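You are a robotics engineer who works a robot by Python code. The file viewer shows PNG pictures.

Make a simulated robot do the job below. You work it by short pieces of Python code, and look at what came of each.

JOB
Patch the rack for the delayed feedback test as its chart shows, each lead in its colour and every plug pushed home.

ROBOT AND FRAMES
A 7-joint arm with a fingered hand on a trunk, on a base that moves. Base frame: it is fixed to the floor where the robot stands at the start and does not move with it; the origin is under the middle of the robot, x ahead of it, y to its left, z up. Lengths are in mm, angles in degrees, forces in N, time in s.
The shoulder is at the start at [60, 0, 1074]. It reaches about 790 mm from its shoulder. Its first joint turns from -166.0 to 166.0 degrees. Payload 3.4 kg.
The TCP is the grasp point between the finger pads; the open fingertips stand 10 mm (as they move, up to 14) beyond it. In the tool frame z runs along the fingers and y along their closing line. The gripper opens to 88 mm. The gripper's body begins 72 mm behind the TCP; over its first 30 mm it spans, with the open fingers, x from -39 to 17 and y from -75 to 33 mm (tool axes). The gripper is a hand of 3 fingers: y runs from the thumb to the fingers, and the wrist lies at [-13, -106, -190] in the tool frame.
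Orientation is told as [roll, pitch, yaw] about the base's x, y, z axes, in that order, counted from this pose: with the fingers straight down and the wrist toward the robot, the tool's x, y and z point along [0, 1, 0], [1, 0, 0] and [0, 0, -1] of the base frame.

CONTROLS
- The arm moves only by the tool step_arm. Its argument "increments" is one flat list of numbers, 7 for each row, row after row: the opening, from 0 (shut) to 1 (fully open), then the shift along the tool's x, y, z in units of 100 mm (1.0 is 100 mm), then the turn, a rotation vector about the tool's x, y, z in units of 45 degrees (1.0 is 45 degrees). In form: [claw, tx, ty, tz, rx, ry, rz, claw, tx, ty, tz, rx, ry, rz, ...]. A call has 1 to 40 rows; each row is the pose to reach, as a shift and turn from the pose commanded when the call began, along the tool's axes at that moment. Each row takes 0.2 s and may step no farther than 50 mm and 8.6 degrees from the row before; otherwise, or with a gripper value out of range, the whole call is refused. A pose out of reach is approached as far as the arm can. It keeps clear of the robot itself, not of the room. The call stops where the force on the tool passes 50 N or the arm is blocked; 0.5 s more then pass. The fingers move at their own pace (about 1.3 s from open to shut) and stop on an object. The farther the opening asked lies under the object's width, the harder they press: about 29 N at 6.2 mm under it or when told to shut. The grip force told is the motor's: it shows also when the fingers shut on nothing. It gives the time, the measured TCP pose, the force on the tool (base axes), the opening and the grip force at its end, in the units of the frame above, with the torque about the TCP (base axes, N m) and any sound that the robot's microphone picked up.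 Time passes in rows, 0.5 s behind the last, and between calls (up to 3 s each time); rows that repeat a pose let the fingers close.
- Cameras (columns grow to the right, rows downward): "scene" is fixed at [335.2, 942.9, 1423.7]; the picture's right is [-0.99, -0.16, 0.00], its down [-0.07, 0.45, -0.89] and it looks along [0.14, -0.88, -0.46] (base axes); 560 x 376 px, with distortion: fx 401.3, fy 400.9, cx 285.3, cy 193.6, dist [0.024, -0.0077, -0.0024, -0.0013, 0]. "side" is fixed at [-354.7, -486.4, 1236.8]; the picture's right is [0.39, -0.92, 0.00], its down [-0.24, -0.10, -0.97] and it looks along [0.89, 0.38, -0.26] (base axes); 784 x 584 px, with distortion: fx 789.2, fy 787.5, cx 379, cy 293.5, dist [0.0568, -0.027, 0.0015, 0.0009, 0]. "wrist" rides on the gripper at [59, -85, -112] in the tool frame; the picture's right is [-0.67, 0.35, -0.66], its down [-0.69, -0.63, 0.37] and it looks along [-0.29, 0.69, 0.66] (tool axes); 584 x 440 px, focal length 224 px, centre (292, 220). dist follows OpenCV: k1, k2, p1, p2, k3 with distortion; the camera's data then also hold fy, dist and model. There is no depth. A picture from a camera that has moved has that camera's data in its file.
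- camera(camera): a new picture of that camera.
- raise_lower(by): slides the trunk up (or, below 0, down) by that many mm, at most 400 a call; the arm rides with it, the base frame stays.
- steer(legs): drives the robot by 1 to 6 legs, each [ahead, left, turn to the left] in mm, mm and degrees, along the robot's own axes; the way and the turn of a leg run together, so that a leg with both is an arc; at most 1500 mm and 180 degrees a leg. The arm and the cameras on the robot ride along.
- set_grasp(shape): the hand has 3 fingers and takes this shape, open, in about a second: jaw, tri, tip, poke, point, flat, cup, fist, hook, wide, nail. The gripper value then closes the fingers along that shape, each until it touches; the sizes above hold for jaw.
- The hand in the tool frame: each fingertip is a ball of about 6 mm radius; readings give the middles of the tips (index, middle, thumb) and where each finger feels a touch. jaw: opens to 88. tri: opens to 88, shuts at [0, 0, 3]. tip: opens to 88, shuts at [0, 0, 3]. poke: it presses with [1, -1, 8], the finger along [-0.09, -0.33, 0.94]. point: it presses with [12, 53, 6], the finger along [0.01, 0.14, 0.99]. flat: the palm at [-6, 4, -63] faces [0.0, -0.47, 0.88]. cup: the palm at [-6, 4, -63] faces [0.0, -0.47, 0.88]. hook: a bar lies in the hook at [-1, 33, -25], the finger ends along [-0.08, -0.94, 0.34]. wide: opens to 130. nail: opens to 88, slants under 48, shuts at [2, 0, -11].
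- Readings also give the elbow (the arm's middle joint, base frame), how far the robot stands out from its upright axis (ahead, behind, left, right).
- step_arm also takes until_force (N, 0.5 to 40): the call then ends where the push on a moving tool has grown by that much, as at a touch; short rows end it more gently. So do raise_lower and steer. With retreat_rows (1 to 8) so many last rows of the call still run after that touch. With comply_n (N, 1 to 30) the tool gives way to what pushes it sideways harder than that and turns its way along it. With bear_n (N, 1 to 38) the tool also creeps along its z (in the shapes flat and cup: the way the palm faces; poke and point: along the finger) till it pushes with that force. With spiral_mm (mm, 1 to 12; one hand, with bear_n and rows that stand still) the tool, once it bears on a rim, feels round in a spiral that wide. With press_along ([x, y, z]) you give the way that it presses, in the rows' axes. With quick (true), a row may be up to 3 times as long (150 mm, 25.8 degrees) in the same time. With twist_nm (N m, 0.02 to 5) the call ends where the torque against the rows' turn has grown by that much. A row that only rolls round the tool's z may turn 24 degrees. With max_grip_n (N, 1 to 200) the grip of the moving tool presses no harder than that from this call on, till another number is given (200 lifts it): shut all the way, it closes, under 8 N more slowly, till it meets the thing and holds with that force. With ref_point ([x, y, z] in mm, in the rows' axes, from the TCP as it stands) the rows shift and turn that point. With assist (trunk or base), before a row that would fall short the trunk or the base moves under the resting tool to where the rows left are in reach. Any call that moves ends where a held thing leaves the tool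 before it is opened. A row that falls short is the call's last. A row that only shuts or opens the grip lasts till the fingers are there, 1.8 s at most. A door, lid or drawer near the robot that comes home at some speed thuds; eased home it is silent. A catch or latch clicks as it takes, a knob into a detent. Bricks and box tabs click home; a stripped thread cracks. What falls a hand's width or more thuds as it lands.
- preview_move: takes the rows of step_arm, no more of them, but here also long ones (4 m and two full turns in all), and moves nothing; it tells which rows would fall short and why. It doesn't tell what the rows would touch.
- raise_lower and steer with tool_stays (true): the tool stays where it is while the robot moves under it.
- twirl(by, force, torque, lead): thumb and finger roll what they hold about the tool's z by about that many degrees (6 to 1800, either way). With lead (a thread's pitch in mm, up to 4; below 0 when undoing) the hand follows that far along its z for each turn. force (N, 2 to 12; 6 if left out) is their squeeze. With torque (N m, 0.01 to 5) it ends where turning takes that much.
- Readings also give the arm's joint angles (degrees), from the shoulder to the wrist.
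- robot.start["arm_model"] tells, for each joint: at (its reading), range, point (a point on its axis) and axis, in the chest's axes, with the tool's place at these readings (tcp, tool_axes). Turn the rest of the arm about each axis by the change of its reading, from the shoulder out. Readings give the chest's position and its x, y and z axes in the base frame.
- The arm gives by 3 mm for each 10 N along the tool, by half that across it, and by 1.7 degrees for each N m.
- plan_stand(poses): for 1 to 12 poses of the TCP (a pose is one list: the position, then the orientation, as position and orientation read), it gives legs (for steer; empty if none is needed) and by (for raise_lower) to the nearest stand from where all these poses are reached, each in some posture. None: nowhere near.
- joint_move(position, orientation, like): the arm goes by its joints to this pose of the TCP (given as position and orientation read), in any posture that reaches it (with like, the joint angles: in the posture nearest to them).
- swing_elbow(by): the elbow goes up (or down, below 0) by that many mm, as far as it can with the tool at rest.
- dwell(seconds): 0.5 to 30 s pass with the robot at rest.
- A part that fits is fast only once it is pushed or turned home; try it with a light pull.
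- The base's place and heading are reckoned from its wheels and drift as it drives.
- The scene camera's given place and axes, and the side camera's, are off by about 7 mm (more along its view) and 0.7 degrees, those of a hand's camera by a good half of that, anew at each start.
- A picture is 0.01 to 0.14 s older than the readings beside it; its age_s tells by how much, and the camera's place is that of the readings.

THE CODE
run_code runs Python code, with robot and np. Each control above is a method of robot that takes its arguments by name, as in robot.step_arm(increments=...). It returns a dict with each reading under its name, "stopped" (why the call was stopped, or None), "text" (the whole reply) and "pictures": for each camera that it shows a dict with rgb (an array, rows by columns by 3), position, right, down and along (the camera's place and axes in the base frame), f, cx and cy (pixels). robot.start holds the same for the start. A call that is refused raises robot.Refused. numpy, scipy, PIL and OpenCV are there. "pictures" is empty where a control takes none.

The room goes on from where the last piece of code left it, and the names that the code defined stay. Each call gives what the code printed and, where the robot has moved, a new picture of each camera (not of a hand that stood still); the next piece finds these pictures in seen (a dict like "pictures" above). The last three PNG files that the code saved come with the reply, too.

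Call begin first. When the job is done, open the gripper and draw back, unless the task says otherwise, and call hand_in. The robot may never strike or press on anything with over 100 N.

Request:
begin()

```text
The code runs in /workdir/runs/start0.
time: 0.0
position: [80.4, -348.1, 1125.7]
orientation: [0.0, -0.1, 0.1]
force: [-0.5, 0.5, 0.1]
torque: [0.03, -0.03, 0.01]
gripper_width: 87.4
finger_force: 0.1
shape: jaw
fingertips: [[5.5, 48.3, 2.1], [-8.9, 50.0, 2.5], [-1.1, -50.5, 1.3]]
joint angles: [-7.8, -27.4, -90.8, 93.4, 9.4, 82.0, -85.1]
elbow: [-54.3, -47.2, 1303.7]
trunk travel left (down, up): [-547.0, 43.0]
robot x, y, heading: [3.1, 3.0, -0.1]
stands out: [245.0, 245.0, 239.0, 399.0]
chest position: [-0.6, -0.6, 1073.8]
chest axes: [[1.0, 0.0, 0.0012], [0.0, 1.0, 0.0], [-0.0012, 0.0, 1.0]]
at 0 s; pictures: scene, wrist, side
```

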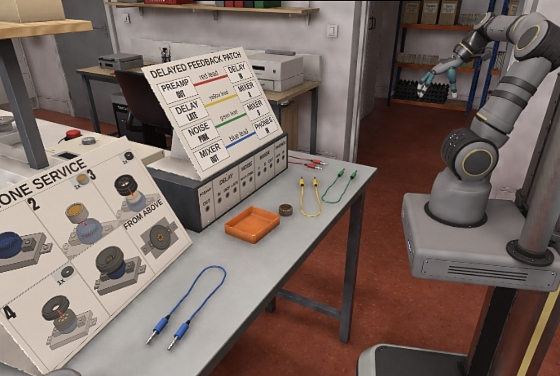

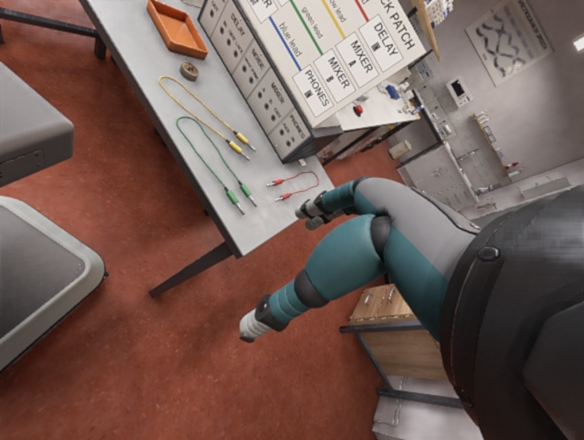

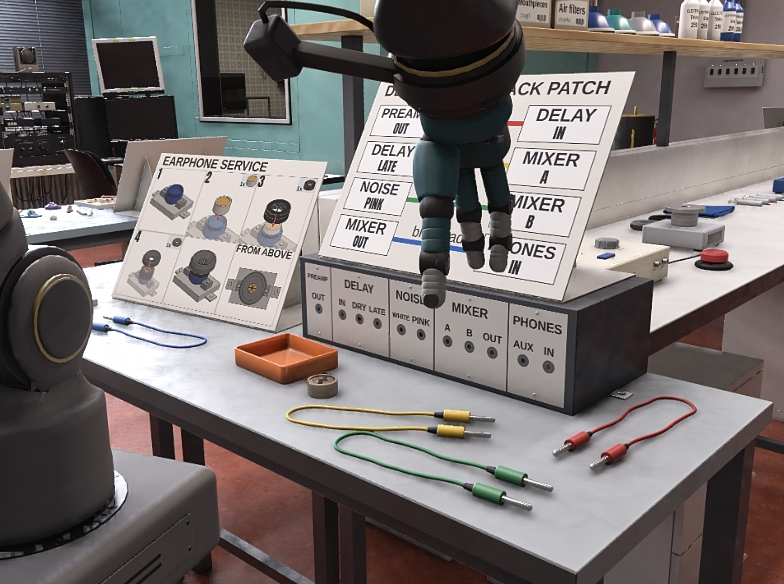

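```python
import pprint
s=robot.start
for k,v in s.items():
    if k not in('pictures','text'): print(k,':',v)
for k,p in s['pictures'].items():
    print(k,{a:b for a,b in p.items() if a!='rgb'})
from PIL import Image
import os
print(os.getcwd(), os.listdir('.'))
def zoom(p,box,sc,name):
    im=Image.fromarray(p['rgb']).crop(box)
    im=im.resize((int(im.width*sc),int(im.height*sc)),Image.LANCZOS); im.save(name)
zoom(s['pictures']['scene'],(130,30,380,260),4,'a.png')
zoom(s['pictures']['side'],(270,230,730,530),3,'b.png')
```

```text
stopped : None
time : 0.0
position : [80.4, -348.1, 1125.7]
orientation : [0.0, -0.1, 0.1]
force : [-0.5, 0.5, 0.1]
torque : [0.03, -0.03, 0.01]
gripper_width : 87.4
finger_force : 0.1
shape : jaw
fingertips : [[5.5, 48.3, 2.1], [-8.9, 50.0, 2.5], [-1.1, -50.5, 1.3]]
joint angles : [-7.8, -27.4, -90.8, 93.4, 9.4, 82.0, -85.1]
elbow : [-54.3, -47.2, 1303.7]
trunk travel left (down, up) : [-547.0, 43.0]
robot x, y, heading : [3.1, 3.0, -0.1]
stands out : [245.0, 245.0, 239.0, 399.0]
chest position : [-0.6, -0.6, 1073.8]
chest axes : [[1.0, 0.0, 0.0012], [0.0, 1.0, 0.0], [-0.0012, 0.0, 1.0]]
arm_model : {'at': [-7.82, -27.43, -90.77, 93.41, 9.44, 82.01, -85.07], 'range': [[-164.0, 164.0], [-84.0, 118.0], [-147.0, 147.0], [2.0, 147.0], [-164.0, 164.0], [-115.0, 115.0], [-172.0, 172.0]], 'point': [[61.1, 0.0, -153.2], [61.3, 0.0, 0.3], [25.7, -4.9, 69.7], [-53.0, -50.3, 231.3], [-53.3, -152.6, 255.8], [-21.4, -361.0, 243.3], [20.7, -361.1, 187.3]], 'axis': [[-0.0012, 0.0, -1.0], [-0.1361, 0.9907, 0.0002], [-0.4553, -0.0627, 0.8881], [0.8816, 0.1074, 0.4596], [0.1511, -0.9868, -0.0591], [0.7963, 0.086, 0.5987], [0.601, -0.0009, -0.7992]], 'slides': [False, False, False, False, False, False, False], 'tcp': [84.3, -348.5, 53.4], 'tool_axes': [[0.0004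, 1.0, -0.0008], [1.0, -0.0004, -0.001], [-0.001, -0.0008, -1.0]]}
scene {'position': array([ 335.2,  942.9, 1423.7]), 'right': array([-0.9868, -0.1619,  0.    ]), 'down': array([-0.0743,  0.4532, -0.8883]), 'along': array([ 0.1438, -0.8766, -0.4592]), 'f': 401.3, 'cx': 285.3, 'cy': 193.6, 'fy': 400.9, 'dist': array([ 0.024 , -0.0077, -0.0024, -0.0013,  0.    ]), 'model': 'radial', 'age_s': 0.07}
wrist {'position': array([  -5.2, -289.7, 1239.2]), 'right': array([ 0.349 , -0.6701,  0.6551]), 'down': array([-0.6296, -0.6855, -0.3658]), 'along': array([ 0.6942, -0.2848, -0.661 ]), 'f': 224.5, 'cx': 292.0, 'cy': 220.0, 'age_s': 0.093}
side {'position': array([-354.7, -486.4, 1236.8]), 'right': array([ 0.3899, -0.9209,  0.    ]), 'down': array([-0.2395, -0.1014, -0.9656]), 'along': array([ 0.8892,  0.3765, -0.2601]), 'f': 789.2, 'cx': 379.0, 'cy': 293.5, 'fy': 787.5, 'dist': array([ 0.0568, -0.027 ,  0.0015,  0.0009,  0.    ]), 'model': 'radial', 'age_s': 0.075}
/workdir/runs/start0 ['now.json', '.link', '.new', '.mark', '.shown', 'printed.txt', 'pics']
at 0 s; pictures: a.png, b.png
```

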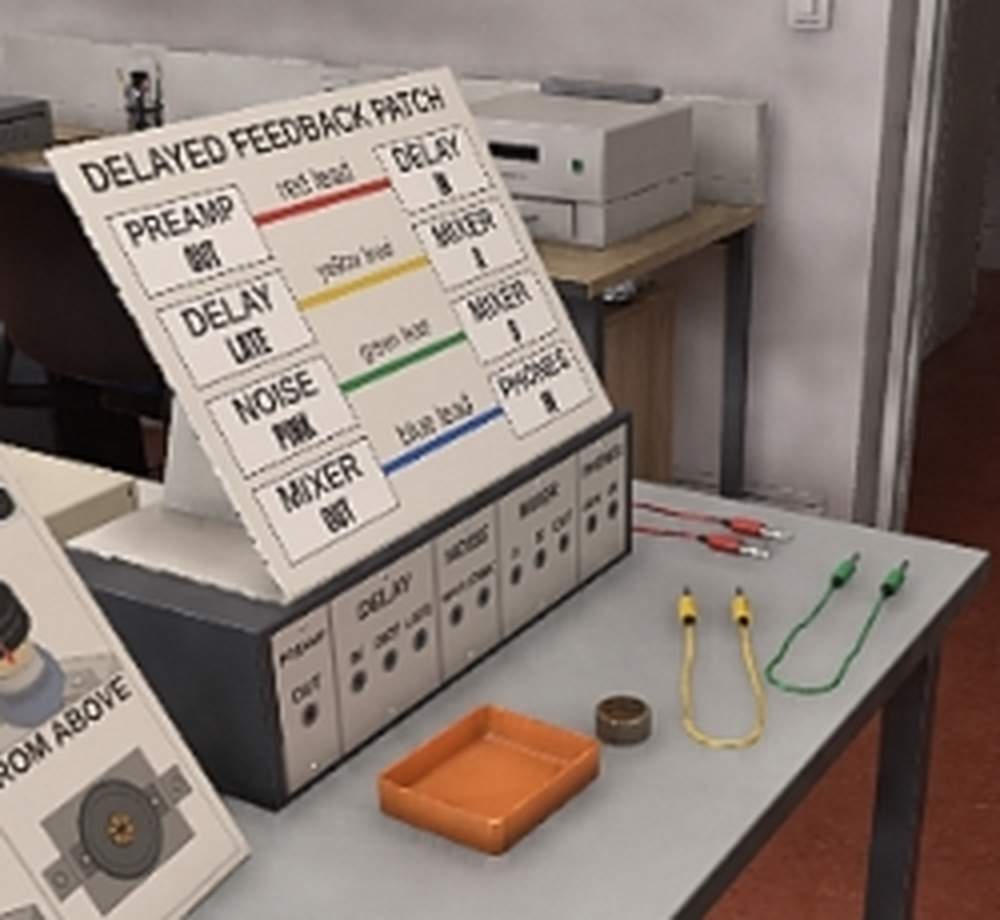

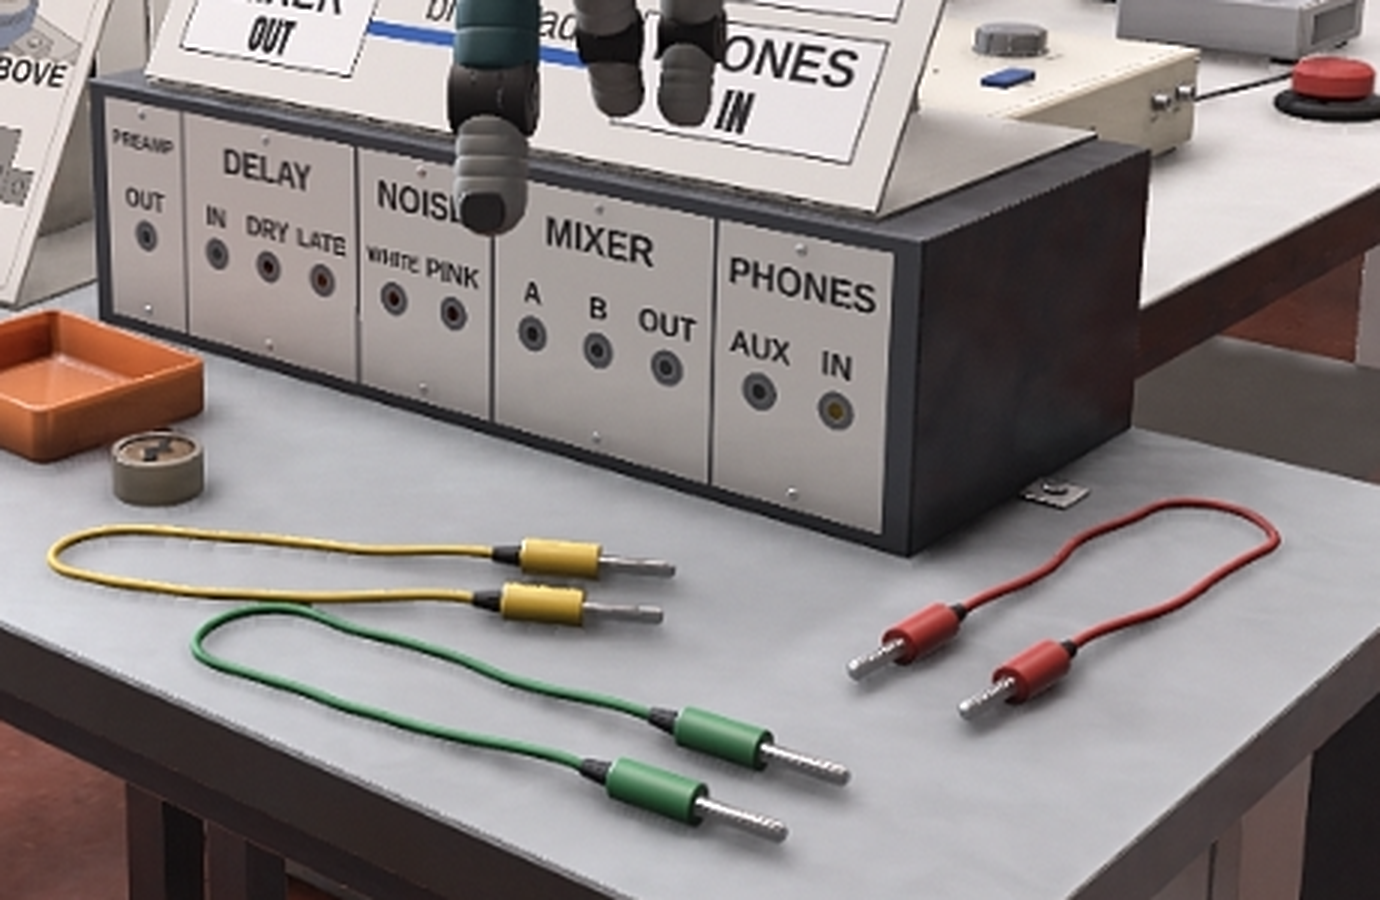

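```python
import cv2
from scipy.spatial.transform import Rotation as Rot
np.set_printoptions(precision=1,suppress=True,linewidth=150)
def KD(p):
    K=np.array([[p['f'],0,p['cx']],[0,p.get('fy',p['f']),p['cy']],[0,0,1.]])
    return K,np.array(p.get('dist',np.zeros(5)),float)
def CR(p):
    M=np.array([p['right'],p['down'],p['along']],float)
    U,_,V=np.linalg.svd(M); return U@V
def ray(p,u,v):
    K,D=KD(p)
    n=cv2.undistortPoints(np.array([[[u,v]]],float),K,D)[0,0]
    d=CR(p).T@np.array([n[0],n[1],1.]); return np.array(p['position'],float),d/np.linalg.norm(d)
def proj(p,X):
    K,D=KD(p); X=np.atleast_2d(np.array(X,float))
    c=(X-p['position'])@CR(p).T
    uv,_=cv2.projectPoints(c,np.zeros(3),np.zeros(3),K,D); return uv[:,0].squeeze()
def tri(obs):
    A=np.zeros((3,3));b=np.zeros(3);rs=[ray(*o) for o in obs]
    for o,d in rs:
        M=np.eye(3)-np.outer(d,d);A+=M;b+=M@o
    X=np.linalg.solve(A,b)
    return X,np.array([np.linalg.norm(np.cross(X-o,d)) for o,d in rs])
def onz(p,u,v,z):
    o,d=ray(p,u,v); return o+d*(z-o[2])/d[2]
P0=s['pictures']; sc=P0['scene']; sd=P0['side']
A=lambda x,y:(sc,130+x/4-.5,30+y/4-.5)
B=lambda x,y:(sd,270+x/3-.5,230+y/3-.5)
names=['PRE_OUT','D_IN','D_DRY','D_LATE','WHITE','PINK','A','B','M_OUT','AUX','P_IN']
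ja=[(310,714),(358,681),(390,659),(420,638),(456,615),(484,597),(516,574),(540,557),(564,541),(591,523),(613,508)]
jb=[(146,237),(217,254),(268,267),(321,280),(394,298),(452,313),(532,333),(597,350),(666,368),(759,391),(835,411)]
for n,a,b in zip(names,ja,jb): print(n,*tri([A(*a),B(*b)]))
print('rack bl',tri([A(278,810),B(100,320)]),'br',tri([A(632,552),B(910,556)]))
print('rack tl',tri([A(272,630),B(92,82)]),'tr',tri([A(630,412),B(920,240)]))
print('y1',tri([A(688,608),B(560,558)]),'y2',tri([A(741,608),B(542,604)]))
print('g1',tri([A(845,572),B(722,737)]),'g2',tri([A(895,582),B(655,790)]))
print('r1',tri([A(724,543),B(922,632)]),'r2',tri([A(747,527),B(1033,672)]))
print('blue', tri([(sc,161,325),(sd,121,320)]),tri([(sc,182,330),(sd,100,328)]))
```

```text
PRE_OUT [690.8  57.8 897.6] [1.5 1.5]
D_IN [673.3   9.  898.6] [1.2 1.2]
D_DRY [660.5 -24.8 899.4] [1.2 1.2]
D_LATE [648.1 -58.5 900.3] [1.2 1.2]
WHITE [ 632.9 -101.8  900.2] [0.4 0.4]
PINK [ 619.7 -135.4  900.8] [0.1 0.1]
A [ 604.5 -178.8  901.6] [0.2 0.2]
B [ 592.3 -212.6  902.2] [0.4 0.4]
M_OUT [ 579.4 -246.7  902.7] [0.3 0.3]
AUX [ 565.  -289.6  902.6] [0.3 0.3]
P_IN [ 551.8 -323.3  903.5] [0.2 0.2]
rack bl (array([705.3,  93.9, 843.4]), array([1.5, 1.5])) br (array([ 541.1, -357.2,  849.7]), array([1.5, 1.5]))
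rack tl (array([696.9,  90.5, 975.6]), array([1.4, 1.4])) tr (array([ 542.1, -353.3,  980.6]), array([0.8, 0.8]))
y1 (array([ 474.5, -234.1,  855.9]), array([0.3, 0.3])) y2 (array([ 431.6, -240.6,  856. ]), array([0.4, 0.4]))
g1 (array([ 351.6, -327.8,  856.9]), array([1.4, 1.4])) g2 (array([ 309.3, -316.4,  856.2]), array([1.9, 1.9]))
r1 (array([ 460.6, -374.9,  856.1]), array([1., 1.])) r2 (array([ 443.8, -415.6,  855.9]), array([1.1, 1.1]))
blue (array([661.9, 419.2, 843.9]), array([1., 1.])) (array([617.6, 424. , 842.4]), array([1.5, 1.5]))
at 0 s; pictures: none, as the robot has not moved
```

```python
def ortho(p,z,xr=(200,900),yr=(-600,600),sc_=1.0,grid=100):
    xs=np.arange(xr[1],xr[0],-1/sc_); ys=np.arange(yr[1],yr[0],-1/sc_)
    Y,X=np.meshgrid(ys,xs)
    Pw=np.stack([X,Y,np.full_like(X,z)],-1).reshape(-1,3)
    c=(Pw-p['position'])@CR(p).T
    K,D=KD(p)
    zc=np.maximum(c[:,2],1e-3); a=c[:,0]/zc;b=c[:,1]/zc; r2=a*a+b*b
    k=1+D[0]*r2+D[1]*r2*r2
    u=(a*k+2*D[2]*a*b+D[3]*(r2+2*a*a))*K[0,0]+K[0,2]; v=(b*k+D[2]*(r2+2*b*b)+2*D[3]*a*b)*K[1,1]+K[1,2]
    bad=(c[:,2]<=0)|(r2>4); u[bad]=-10
    im=cv2.remap(p['rgb'],u.reshape(X.shape).astype('f4'),v.reshape(X.shape).astype('f4'),cv2.INTER_CUBIC)
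    im=np.ascontiguousarray(im)
    if grid:
      for x in range(int(np.ceil(xr[0]/grid)*grid),int(xr[1])+1,grid):
        r=int((xr[1]-x)*sc_); cv2.line(im,(0,r),(im.shape[1],r),(0,200,255),1); cv2.putText(im,str(x),(2,r-2),0,.4,(255,255,0),1)
      for y in range(int(np.ceil(yr[0]/grid)*grid),int(yr[1])+1,grid):
        c_=int((yr[1]-y)*sc_); cv2.line(im,(c_,0),(c_,im.shape[0]),(0,200,255),1); cv2.putText(im,str(y),(c_+2,12),0,.4,(255,255,0),1)
    return im
Image.fromarray(ortho(sc,845,(100,900),(-600,700))).save('a.png')
Image.fromarray(ortho(sd,847,(100,900),(-600,700))).save('b.png')
zoom(P0['wrist'],(130,0,430,350),3,'c.png')
```

```text
at 0 s; pictures: a.png, b.png, c.png
```

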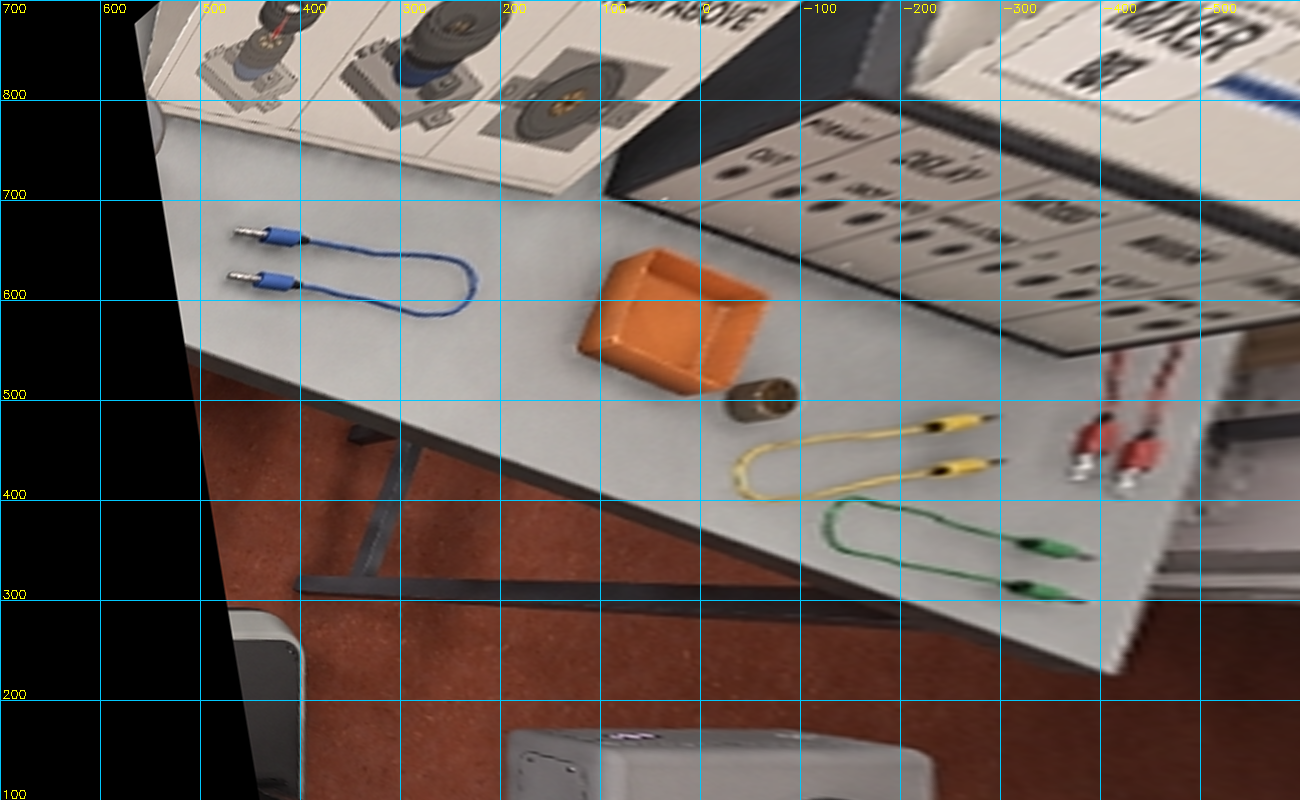

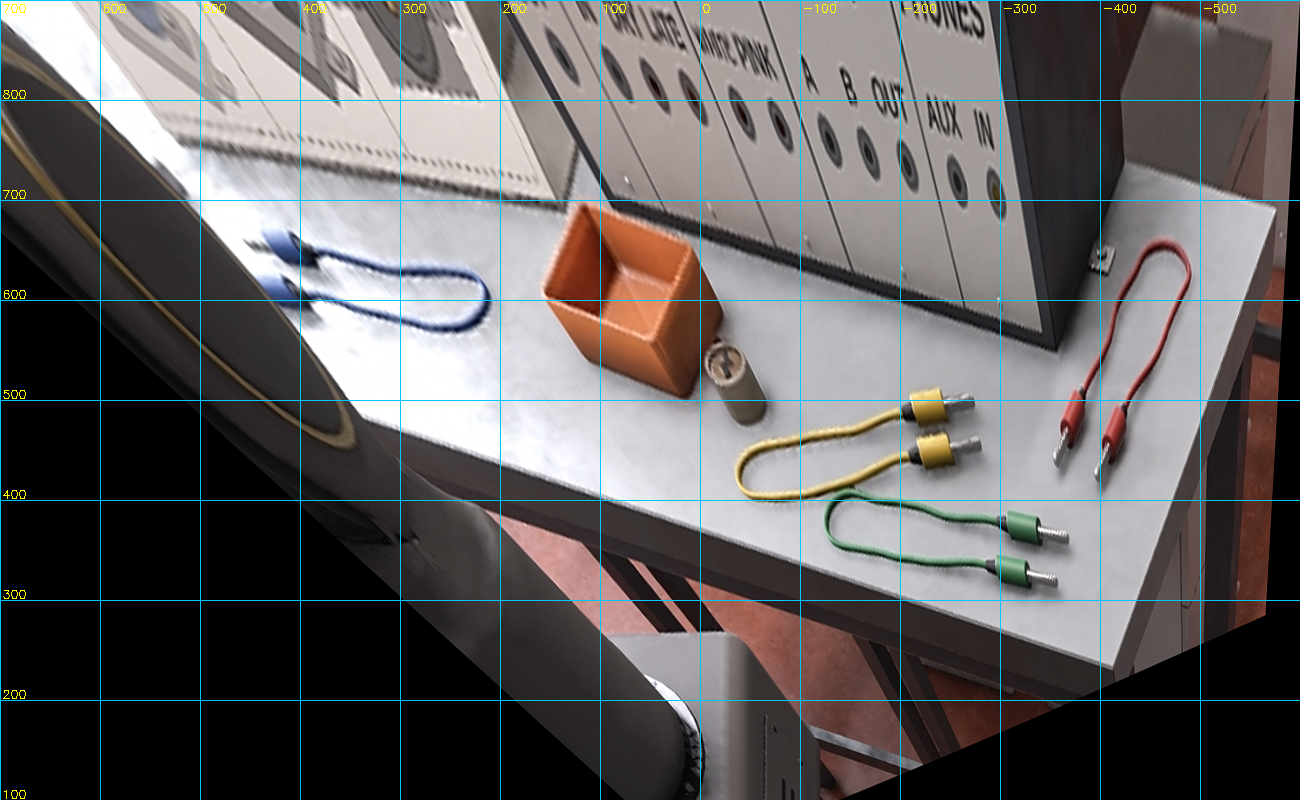

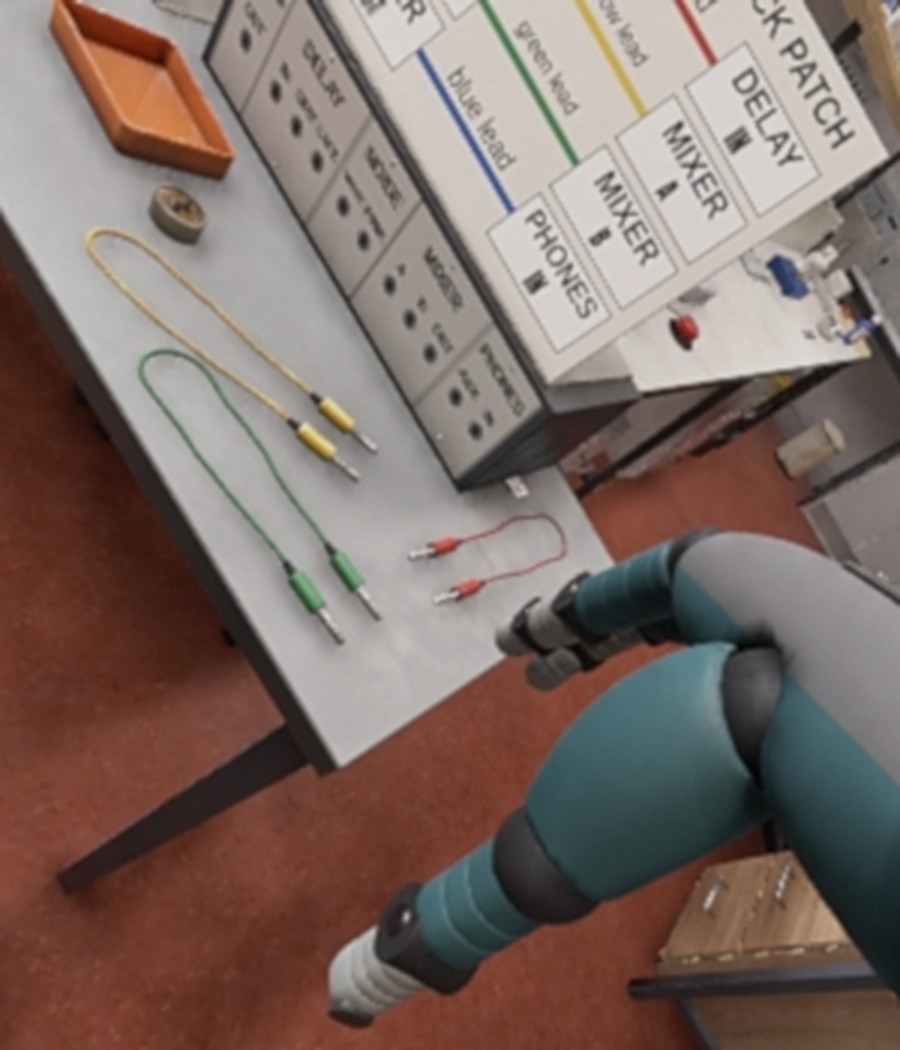

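```python
R0=np.array([[0,1,0],[1,0,0],[0,0,-1.]]).T
def o2R(o): return Rot.from_euler('xyz',o,degrees=True).as_matrix()@R0
def R2o(R): return Rot.from_matrix(R@R0.T).as_euler('xyz',degrees=True)
last=dict(s); CL=[1.0]
def upd(r):
    global last
    last=r; return r
def pose(r=None):
    r=r or last
    return np.array(r['position'],float),o2R(r['orientation'])
def show(r=None,extra=()):
    r=r or last
    ks=['time','stopped','position','orientation','force','torque','gripper_width','finger_force','joint angles']+list(extra)
    print('; '.join(f"{k}={r.get(k)}" for k in ks))
def rows_for(wps,claw,step=25,astep=6,base=None):
    p0,Ra=base or pose(); rows=[]; pp,Rp=p0,Ra
    for (p,R) in wps:
        p=np.array(p,float)
        rv=Rot.from_matrix(Rp.T@R).as_rotvec()
        n=max(1,int(np.ceil(np.linalg.norm(p-pp)/step)),int(np.ceil(np.degrees(np.linalg.norm(rv))/astep)))
        for i in range(1,n+1):
            t=i/n; pi=pp+(p-pp)*t; Ri=Rp@Rot.from_rotvec(rv*t).as_matrix()
            rows.append([claw,*(Ra.T@(pi-p0)/100),*(np.degrees(Rot.from_matrix(Ra.T@Ri).as_rotvec())/45)])
        pp,Rp=p,R
    return rows
def flat(rows): return [float(x) for r in rows for x in r]
def go(p=None,R=None,claw=None,step=25,astep=6,hold=0,quiet=False,**kw):
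    p0,Ra=pose()
    p=p0 if p is None else np.array(p,float); R=Ra if R is None else R
    if claw is not None: CL[0]=claw
    while True:
        rows=rows_for([(p,R)],CL[0],step,astep)
        more=len(rows)+hold>40
        if more: rows=rows[:min(len(rows)-1,36)]
        else: rows=rows+[rows[-1]]*hold
        r=upd(robot.step_arm(increments=flat(rows),**kw))
        if r['stopped'] or not more: break
    if not quiet or r['stopped']: show(r)
    return r
def grip(c,n=1,**kw):
    CL[0]=c
    return upd(robot.step_arm(increments=flat([[c,0,0,0,0,0,0]]*n),**kw))
def cam(n):
    r=robot.camera(camera=n); p=r['pictures'][n]; p=dict(p)
    p['tcp']=pose(r) if 'position' in r else pose()
    p['tips']=r.get('fingertips'); return p
ims=[];imw=[]
for sh in ['jaw','tri','tip','nail']:
    upd(robot.set_grasp(shape=sh))
    r=grip(0.19,2); print(sh,r['gripper_width'],r['fingertips'])
    p=cam('side'); ims.append(p['rgb'][60:340,350:560])
    w=cam('wrist'); imw.append(w['rgb'][130:400,200:520])
print(r['text']); print(robot.camera(camera='wrist')['text'])
Image.fromarray(np.hstack(ims)).resize((1680,560),Image.LANCZOS).save('a.png')
Image.fromarray(np.vstack([np.hstack(imw[:2]),np.hstack(imw[2:])])).resize((1280,1080),Image.LANCZOS).save('b.png')
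```

```text
jaw 15.8 [[5.1, 14.3, 3.5], [-8.5, 14.0, 3.3], [-0.3, -14.5, 2.8]]
tri 15.0 [[7.4, 13.8, 3.1], [-6.9, 13.3, 3.3], [0.2, -13.8, 2.9]]
tip 13.7 [[-0.1, 13.1, 3.2], [-6.8, -3.6, -40.4], [0.2, -13.6, 2.1]]
nail 17.2 [[1.7, 13.9, -9.9], [-6.3, -3.6, -39.1], [1.1, -15.5, -12.6]]
time: 11.9
position: [82.6, -349.5, 1127.9]
orientation: [-0.1, -0.1, 0.1]
force: [0.9, -0.1, -0.2]
mean force: [0.1, -0.11, 0.06]
torque: [-0.01, 0.03, 0.02]
gripper_width: 17.2
finger_force: 0.0
shape: nail
fingertips: [[1.7, 13.9, -9.9], [-6.3, -3.6, -39.1], [1.1, -15.5, -12.6]]
joint angles: [-8.0, -27.4, -90.8, 93.3, 9.5, 81.9, -84.9]
elbow: [-55.0, -51.6, 1306.3]
joints allow a turn about the tool's z of: [220.0, -20.0]
trunk travel left (down, up): [-547.0, 43.0]
robot x, y, heading: [3.1, 3.0, -0.1]
stands out: [245.0, 245.0, 239.0, 400.0]
chest position: [-0.6, -0.6, 1073.8]
chest axes: [[1.0, 0.0, 0.0012], [0.0, 1.0, 0.0], [-0.0012, 0.0, 1.0]]
taken
at 12 s; pictures: scene, wrist, side, a.png, b.png
```

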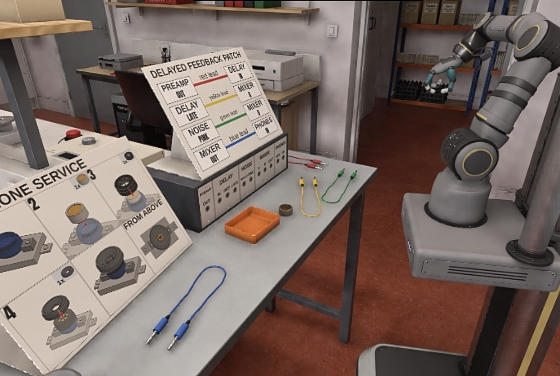

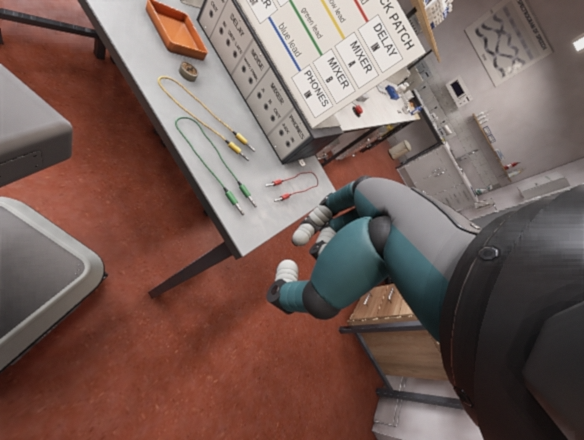

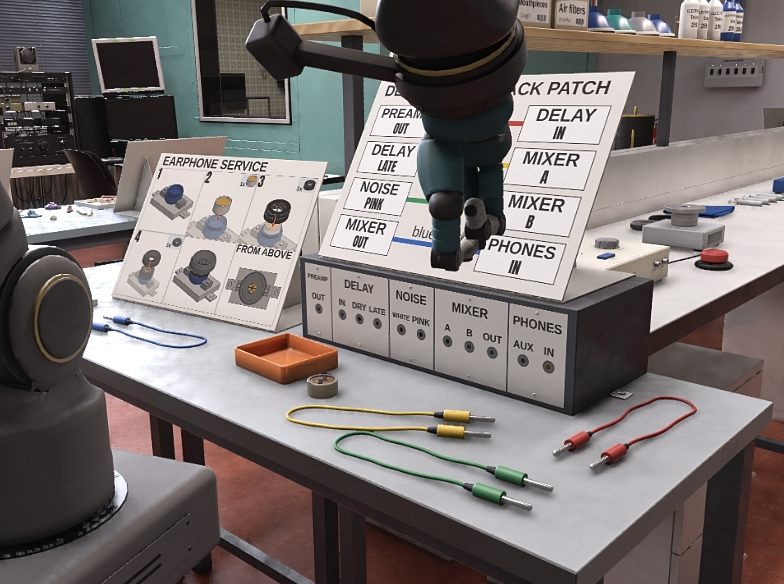

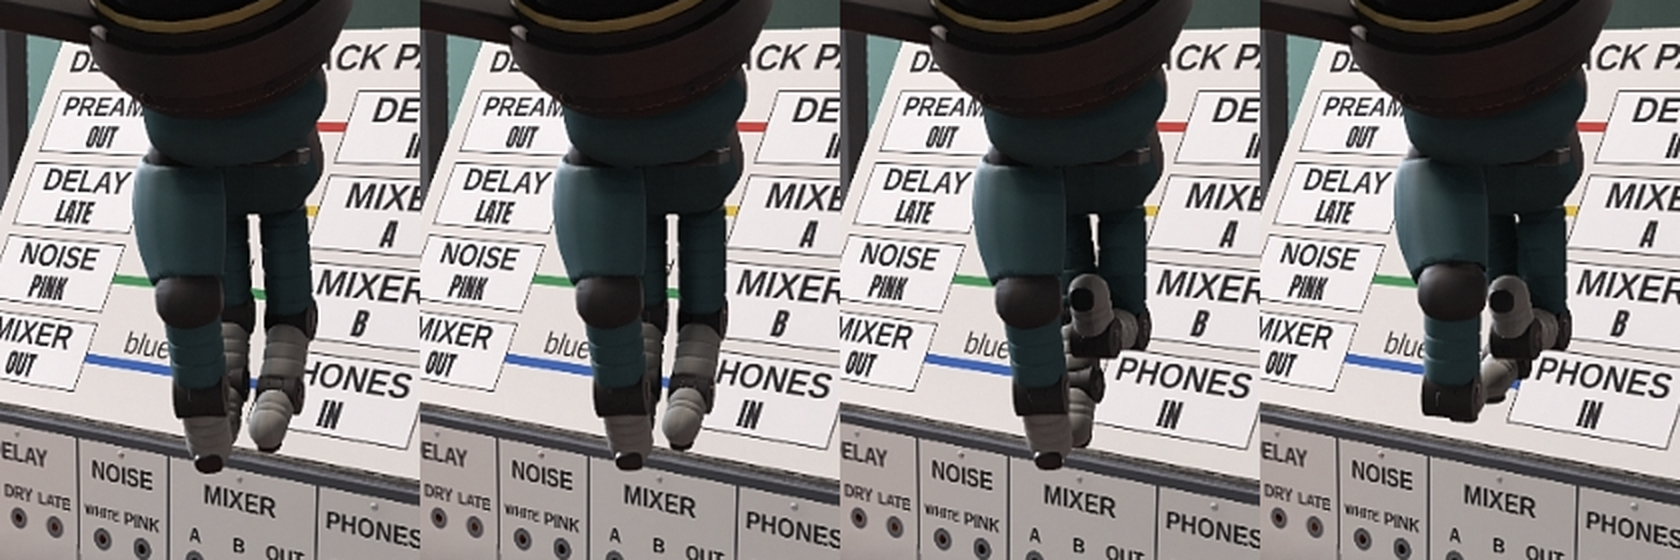

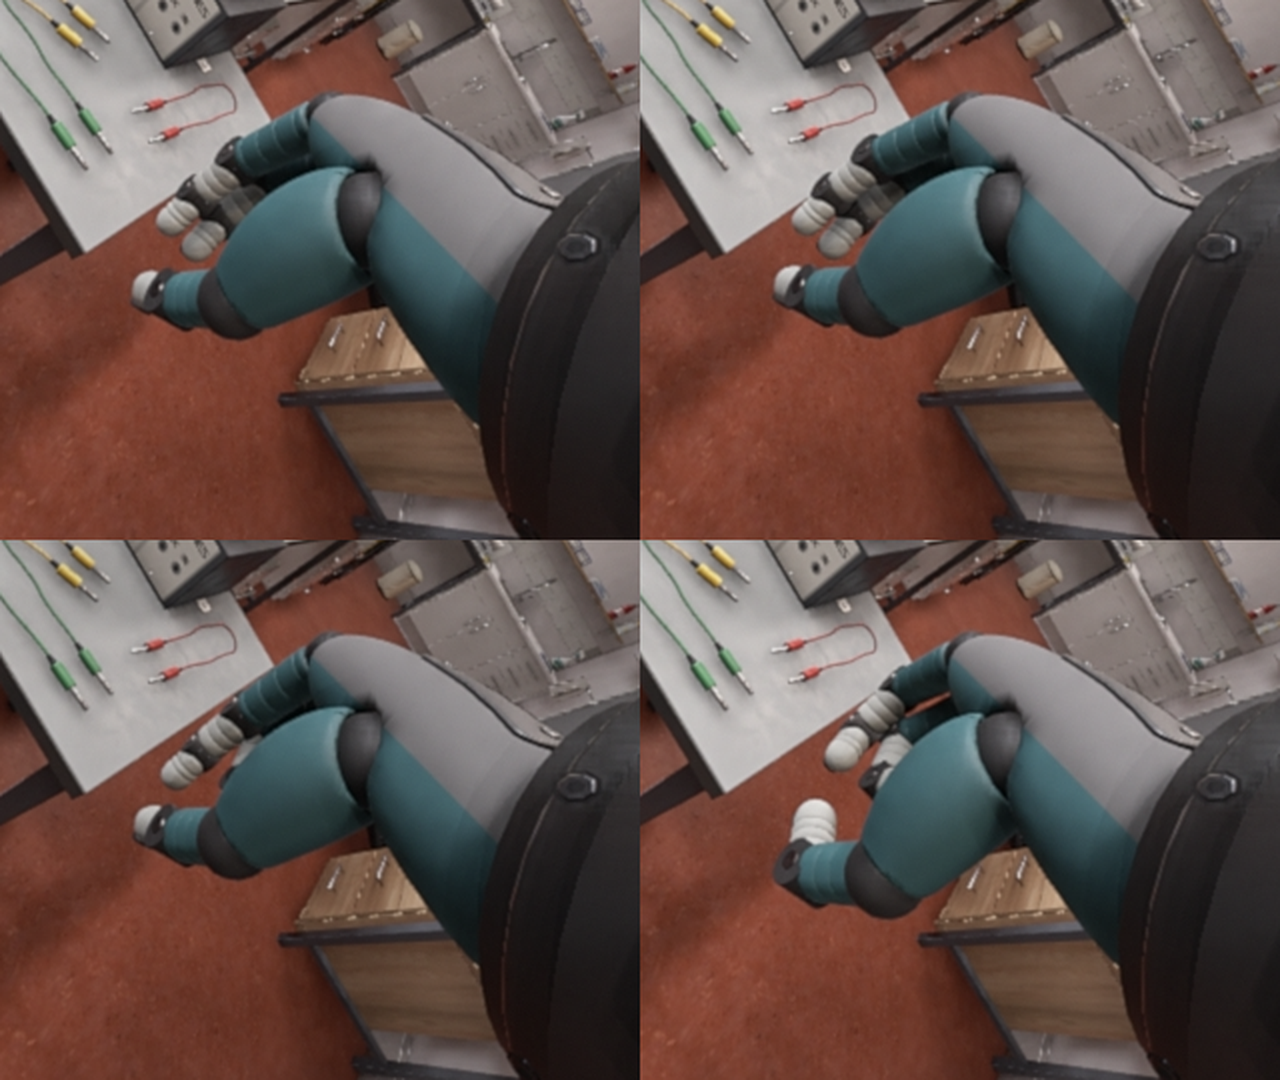

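```python
from scipy.optimize import least_squares
AM=s['arm_model']; at=np.array(AM['at']); rng=np.array(AM['range']); JP=np.array(AM['point']); JA=np.array(AM['axis']); JA/=np.linalg.norm(JA,axis=1)[:,None]
def fk(q,chest=None):
    chest=np.array(last['chest position']) if chest is None else chest
    R=np.eye(3);t=np.zeros(3);pts=[]
    for i in range(7):
        pts.append(R@JP[i]+t)
        Ri=Rot.from_rotvec(JA[i]*np.radians(q[i]-at[i])).as_matrix()
        t=t+R@(JP[i]-Ri@JP[i]); R=R@Ri
    C=np.array(last['chest axes']).T
    return C@(R@np.array(AM['tcp'])+t)+chest, C@R@np.array(AM['tool_axes']).T, np.array(pts)@C.T+chest
def ik(p,R,q0,chest=None,w=0.02):
    def f(q):
        pp,RR,_=fk(q,chest)
        return np.r_[pp-p,200*Rot.from_matrix(RR.T@R).as_rotvec(),w*(q-q0)]
    r=least_squares(f,np.clip(q0,rng[:,0]+1,rng[:,1]-1),bounds=(rng[:,0],rng[:,1]))
    return r.x,np.linalg.norm(r.fun[:6])
def hd(a): return np.array([np.cos(np.radians(a)),np.sin(np.radians(a)),0.])
UP=np.array([0,0,1.])
def gripR(head,sign,tilt):
    d=hd(head);t=np.radians(tilt)
    z=-UP*np.cos(t)+d*np.sin(t); x=sign*(d*np.cos(t)+UP*np.sin(t))
    return np.array([x,np.cross(z,x),z]).T
HN=-19.6; nrm=hd(HN); uu=hd(HN-90)
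J0=np.array([690.8,57.8,899])
JU=dict(zip(names,[0,52,88,124,170,206,252,288,324,370,406]))
print(fk(np.array(last['joint angles']))[0], last['position'])
for sign in (1,-1):
  for n in ['PRE_OUT','D_LATE','A','P_IN']:
    p=J0+uu*JU[n]-nrm*20; R=gripR(HN,sign,30)
    sols=[]
    for q0 in ([0,30,0,90,0,45,0],[0,30,0,90,0,45,-100],[0,30,0,90,0,45,100],[20,30,-40,90,30,45,0],[-30,30,40,90,-30,45,0]):
        q,e=ik(p,R,np.array(q0,float)); sols.append((e,q))
    e,q=min(sols,key=lambda t:t[0])
    print(sign,n,R2o(R),round(e,1),q,'elbow',fk(q)[2][3],'wrist',fk(q)[2][5])
for sign in (1,-1):
    R=gripR(HN,sign,30)
    print(robot.plan_stand(poses=[[*(J0+uu*JU[n]-nrm*20),*R2o(R)] for n in ['PRE_OUT','D_LATE','A','P_IN']])['text'])
```

```text
[  84.6 -349.8 1127.9] [82.6, -349.5, 1127.9]
1 PRE_OUT [  30.     0.  -109.6] 5.2 [-23.7  85.  -28.   14.  -18.1  86.  141.3] elbow [ 307.1   89.9 1066.8] wrist [ 600.6  196.9 1056.9]
1 D_LATE [  30.     0.  -109.6] 0.0 [-26.5  58.6 -29.2  68.  -26.   57.  145. ] elbow [ 280.8   90.7 1184.5] wrist [ 566.1   83.  1057. ]
1 A [  30.     0.  -109.6] 0.0 [-22.9  52.  -38.7  86.5 -24.7  38.4 138.1] elbow [ 273.2   65.8 1213.5] wrist [ 523.1  -37.6 1057. ]
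1 P_IN [  30.     0.  -109.6] 0.0 [ -8.8  52.1 -44.6  91.3 -15.9  21.5 118.9] elbow [ 282.1    9.3 1215. ] wrist [ 471.5 -182.7 1057. ]
-1 PRE_OUT [-30.    0.   70.4] 0.0 [  18.7   53.3   28.2   74.6   23.2   22.1 -107.8] elbow [ 280.6  -58.  1205.7] wrist [ 557.4   -7.1 1069.7]
-1 D_LATE [-30.    0.   70.4] 0.0 [  38.3   49.6   33.1   83.9   29.8   27.7 -125.8] elbow [ 242.4 -120.4 1221.1] wrist [ 515.8 -123.9 1069.7]
-1 A [-30.    0.   70.4] 0.0 [  48.    48.9   25.2   81.3   38.    41.8 -140.7] elbow [ 216.3 -151.7 1222.2] wrist [ 472.9 -244.5 1069.7]
-1 P_IN [-30.    0.   70.4] 0.0 [  57.2   59.5   19.    59.5   34.1   62.2 -144.8] elbow [ 200.4 -197.  1178.5] wrist [ 421.2 -389.5 1069.7]
legs: [[150.0, 75.0, 0.0]]
by: 0.0
legs: [[75.0, -75.0, 0.0]]
by: 0.0
at 12 s; pictures: scene, wrist, side
```

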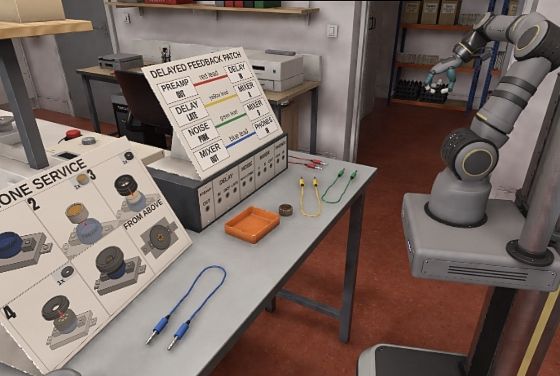

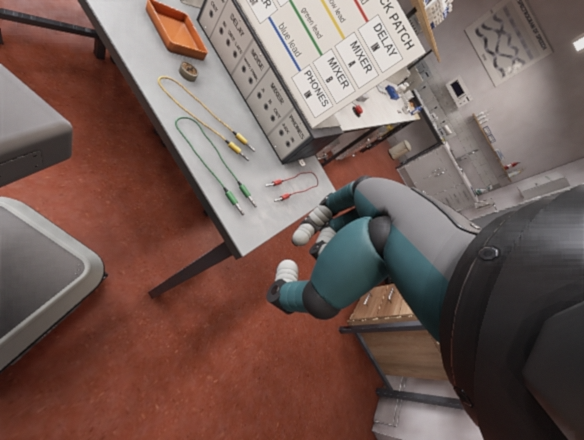

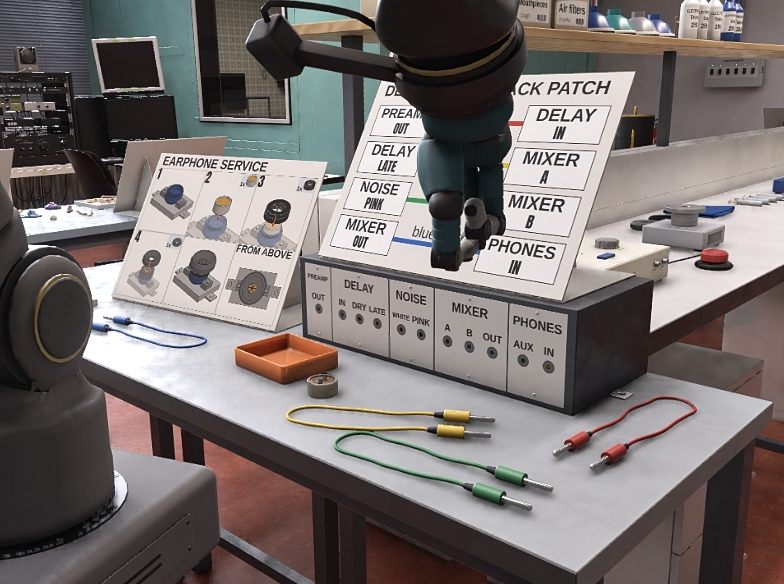

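```python
upd(robot.set_grasp(shape='tri')); CL[0]=0.35
def prev(wps):
    print(robot.preview_move(increments=flat(rows_for(wps,CL[0],step=100,astep=20)))['text'])
prev([((400,-250,1020),o2R([0,0,0]))])
r=go((400,-250,1020),o2R([0,0,0]))
print(r['text'])
CAL=[]
def snap(tag=''):
    d={n:cam(n) for n in ['wrist','side','scene']}; d['pose']=pose(); d['tips']=np.array(last['fingertips']); d['q']=last['joint angles']; d['tag']=tag
    CAL.append(d); return d
d=snap()
print(r['pictures'].keys())
w=d['wrist']; p,R=pose(); print(R.T@(w['position']-p), CR(w)@R)
```

```text
every row is in reach
fingertips at the last pose, as now bent (base frame): [[448.0, -244.0, 1016.0], [446.0, -258.0, 1015.0], [350.0, -249.0, 1018.0]]
time=16.2; stopped=None; position=[401.1, -249.5, 1019.1]; orientation=[0.1, 0.1, -0.1]; force=[0.1, 0.5, 0.7]; torque=[0.02, 0.01, 0.01]; gripper_width=31.2; finger_force=0.0; joint angles=[-69.9, -16.3, -111.1, 112.0, 17.4, 36.4, -57.3]
time: 16.2
position: [401.1, -249.5, 1019.1]
orientation: [0.1, 0.1, -0.1]
force: [0.1, 0.5, 0.7]
torque: [0.02, 0.01, 0.01]
gripper_width: 31.2
finger_force: 0.0
shape: tri
fingertips: [[7.6, 20.7, 2.4], [-7.0, 21.4, 2.7], [-0.4, -22.3, 2.0]]
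joint angles: [-69.9, -16.3, -111.1, 112.0, 17.4, 36.4, -57.3]
elbow: [61.8, -91.5, 1320.6]
joints allow a turn about the tool's z of: [30.0, -120.0]
trunk travel left (down, up): [-547.0, 43.0]
robot x, y, heading: [3.1, 3.0, -0.1]
stands out: [454.0, 245.0, 239.0, 316.0]
chest position: [-0.5, 1.4, 1074.2]
chest axes: [[1.0, 0.0, 0.0007], [0.0, 1.0, -0.0001], [-0.0007, 0.0001, 1.0]]
dict_keys([])
[  59.2  -85.7 -111.9] [[-0.7  0.3 -0.7]
 [-0.7 -0.6  0.4]
 [-0.3  0.7  0.7]]
at 16 s; pictures: scene, wrist, side
```

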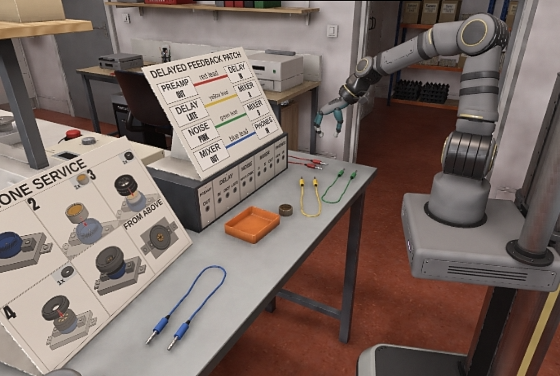

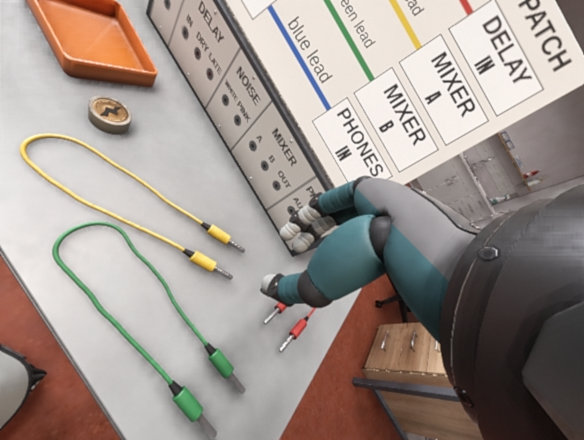

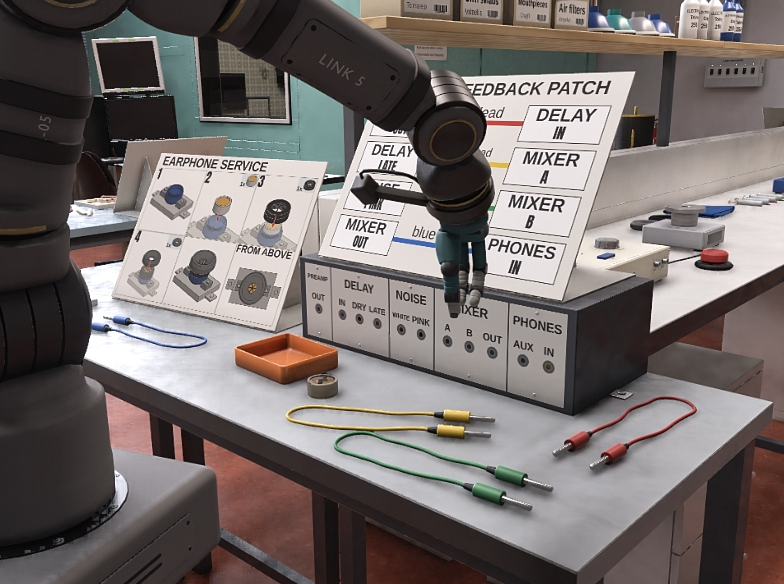

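```python
qc=np.array(last['joint angles'])
pt=np.array([380,-200,1060.]);Rt=o2R([0,0,0])
q,e=ik(pt,Rt,np.array([28,15,0,112,0,36,-30.]));print(q,e)
for t in np.linspace(0,1,7):
    a=fk(qc+(q-qc)*t); print(a[0],R2o(a[1]),a[2][3])
r=upd(robot.joint_move(position=list(pt),orientation=[0,0,0],like=[float(x) for x in q])); print(r['text'])
d=snap()
```

```text
[ 30.4  -7.3 -13.8 119.5  34.1  44.8 -64.3] 0.01668256792929126
[ 402.8 -248.2 1019.1] [ 0.1  0.2 -0. ] [  61.7  -89.3 1321. ]
[ 398.9 -242.7 1046. ] [-0.2 -2.6 -0.3] [  46.7  -74.5 1325.5]
[ 394.3 -235.6 1066. ] [-1.  -4.2 -0.4] [  38.   -57.2 1329.5]
[ 390.  -227.1 1077.2] [-1.7 -4.5 -0.3] [  35.7  -39.9 1332.7]
[ 386.4 -218.1 1079.1] [-2.  -3.7 -0.1] [  39.1  -24.5 1335. ]
[ 383.2 -209.  1072.7] [-1.5 -2.  -0. ] [  46.8  -12.8 1336.4]
[ 380. -200. 1060.] [-0.  0. -0.] [  56.8   -5.7 1337. ]
time: 19.2
position: [380.6, -200.0, 1060.3]
orientation: [0.1, -0.2, -0.1]
force: [0.3, -0.2, -1.0]
torque: [0.02, -0.02, 0.02]
gripper_width: 31.2
finger_force: 0.0
shape: tri
fingertips: [[7.6, 20.7, 2.4], [-7.0, 21.4, 2.7], [-0.4, -22.3, 2.0]]
joint angles: [24.0, -7.4, -19.4, 119.3, 32.9, 44.3, -62.9]
elbow: [55.6, -11.4, 1338.7]
trunk travel left (down, up): [-547.0, 43.0]
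robot x, y, heading: [3.1, 3.0, -0.1]
stands out: [433.0, 245.0, 239.0, 265.0]
chest position: [-0.5, 1.6, 1074.2]
chest axes: [[1.0, 0.0, 0.0006], [0.0, 1.0, -0.0003], [-0.0006, 0.0003, 1.0]]
at 19 s; pictures: scene, wrist, side
```

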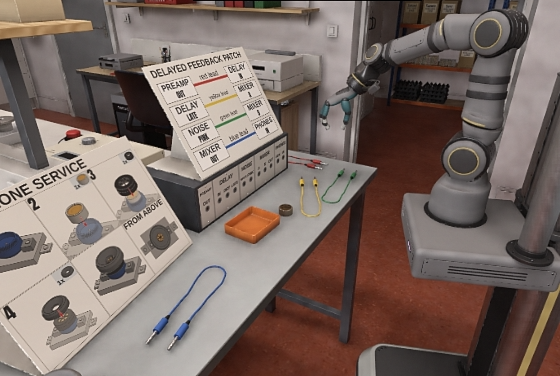

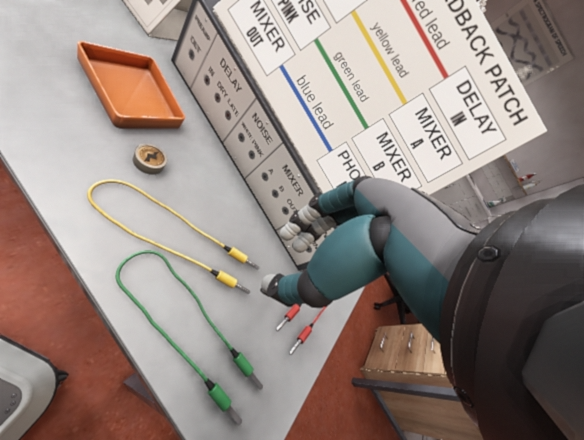

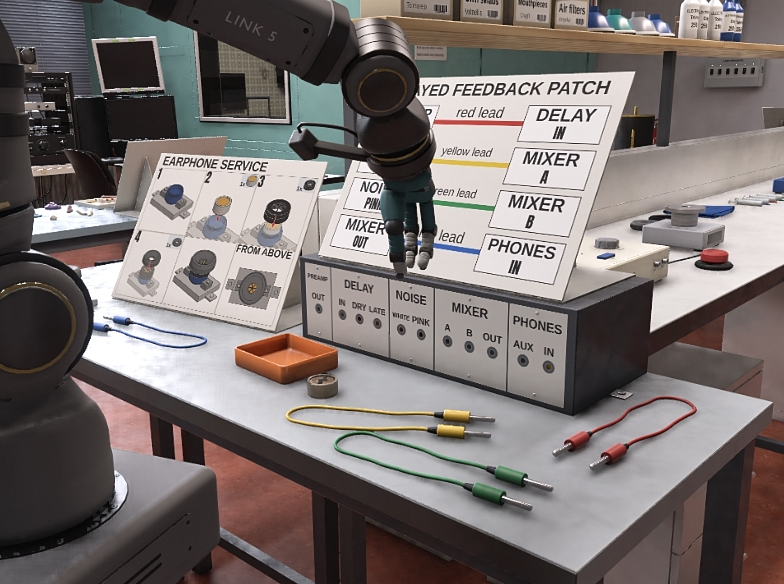

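```python
def JP_(n,off=0,z=None):
    p=J0+uu*JU[n]-nrm*off
    if z is not None: p[2]=z
    return p
for n,off,z,o in [('P_IN',90,935,[0,-25,-10]),('A',90,930,[0,-25,-20]),('D_LATE',90,935,[0,-25,-20]),('D_IN',90,945,[0,-20,10])]:
    r=go(JP_(n,off,z),o2R(o))
    if r['stopped']: break
    snap(n)
Image.fromarray(np.vstack([np.hstack([CAL[-4]['wrist']['rgb'],CAL[-3]['wrist']['rgb']]),np.hstack([CAL[-2]['wrist']['rgb'],CAL[-1]['wrist']['rgb']])])).save('a.png')
```

```text
time=21.8; stopped=None; position=[471.0, -293.7, 934.9]; orientation=[-0.3, -24.9, -10.0]; force=[0.6, -0.4, -0.1]; torque=[-0.02, 0.01, -0.01]; gripper_width=31.2; finger_force=0.1; joint angles=[36.3, 27.8, -14.6, 116.3, 116.9, 42.9, -139.0]
time=23.9; stopped=None; position=[518.7, -149.3, 930.3]; orientation=[0.2, -24.8, -19.7]; force=[-0.8, 0.0, 0.4]; torque=[0.03, 0.04, 0.0]; gripper_width=31.2; finger_force=0.2; joint angles=[-27.3, 28.8, -49.6, 129.9, 163.5, 33.8, -146.4]
time=26.2; stopped=None; position=[564.0, -28.7, 935.6]; orientation=[-0.3, -25.0, -20.0]; force=[0.3, 0.0, -0.9]; torque=[-0.01, -0.03, 0.02]; gripper_width=31.2; finger_force=0.0; joint angles=[-64.4, 52.1, -69.8, 123.0, 164.9, 20.7, -113.6]
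time=27.8; stopped=None; position=[588.7, 37.2, 943.9]; orientation=[0.1, -20.0, 10.0]; force=[0.4, -0.4, -0.4]; torque=[-0.02, 0.01, 0.02]; gripper_width=31.2; finger_force=0.1; joint angles=[-53.4, 45.8, -64.7, 114.3, 130.0, 40.0, -105.9]
at 28 s; pictures: scene, wrist, side, a.png
```

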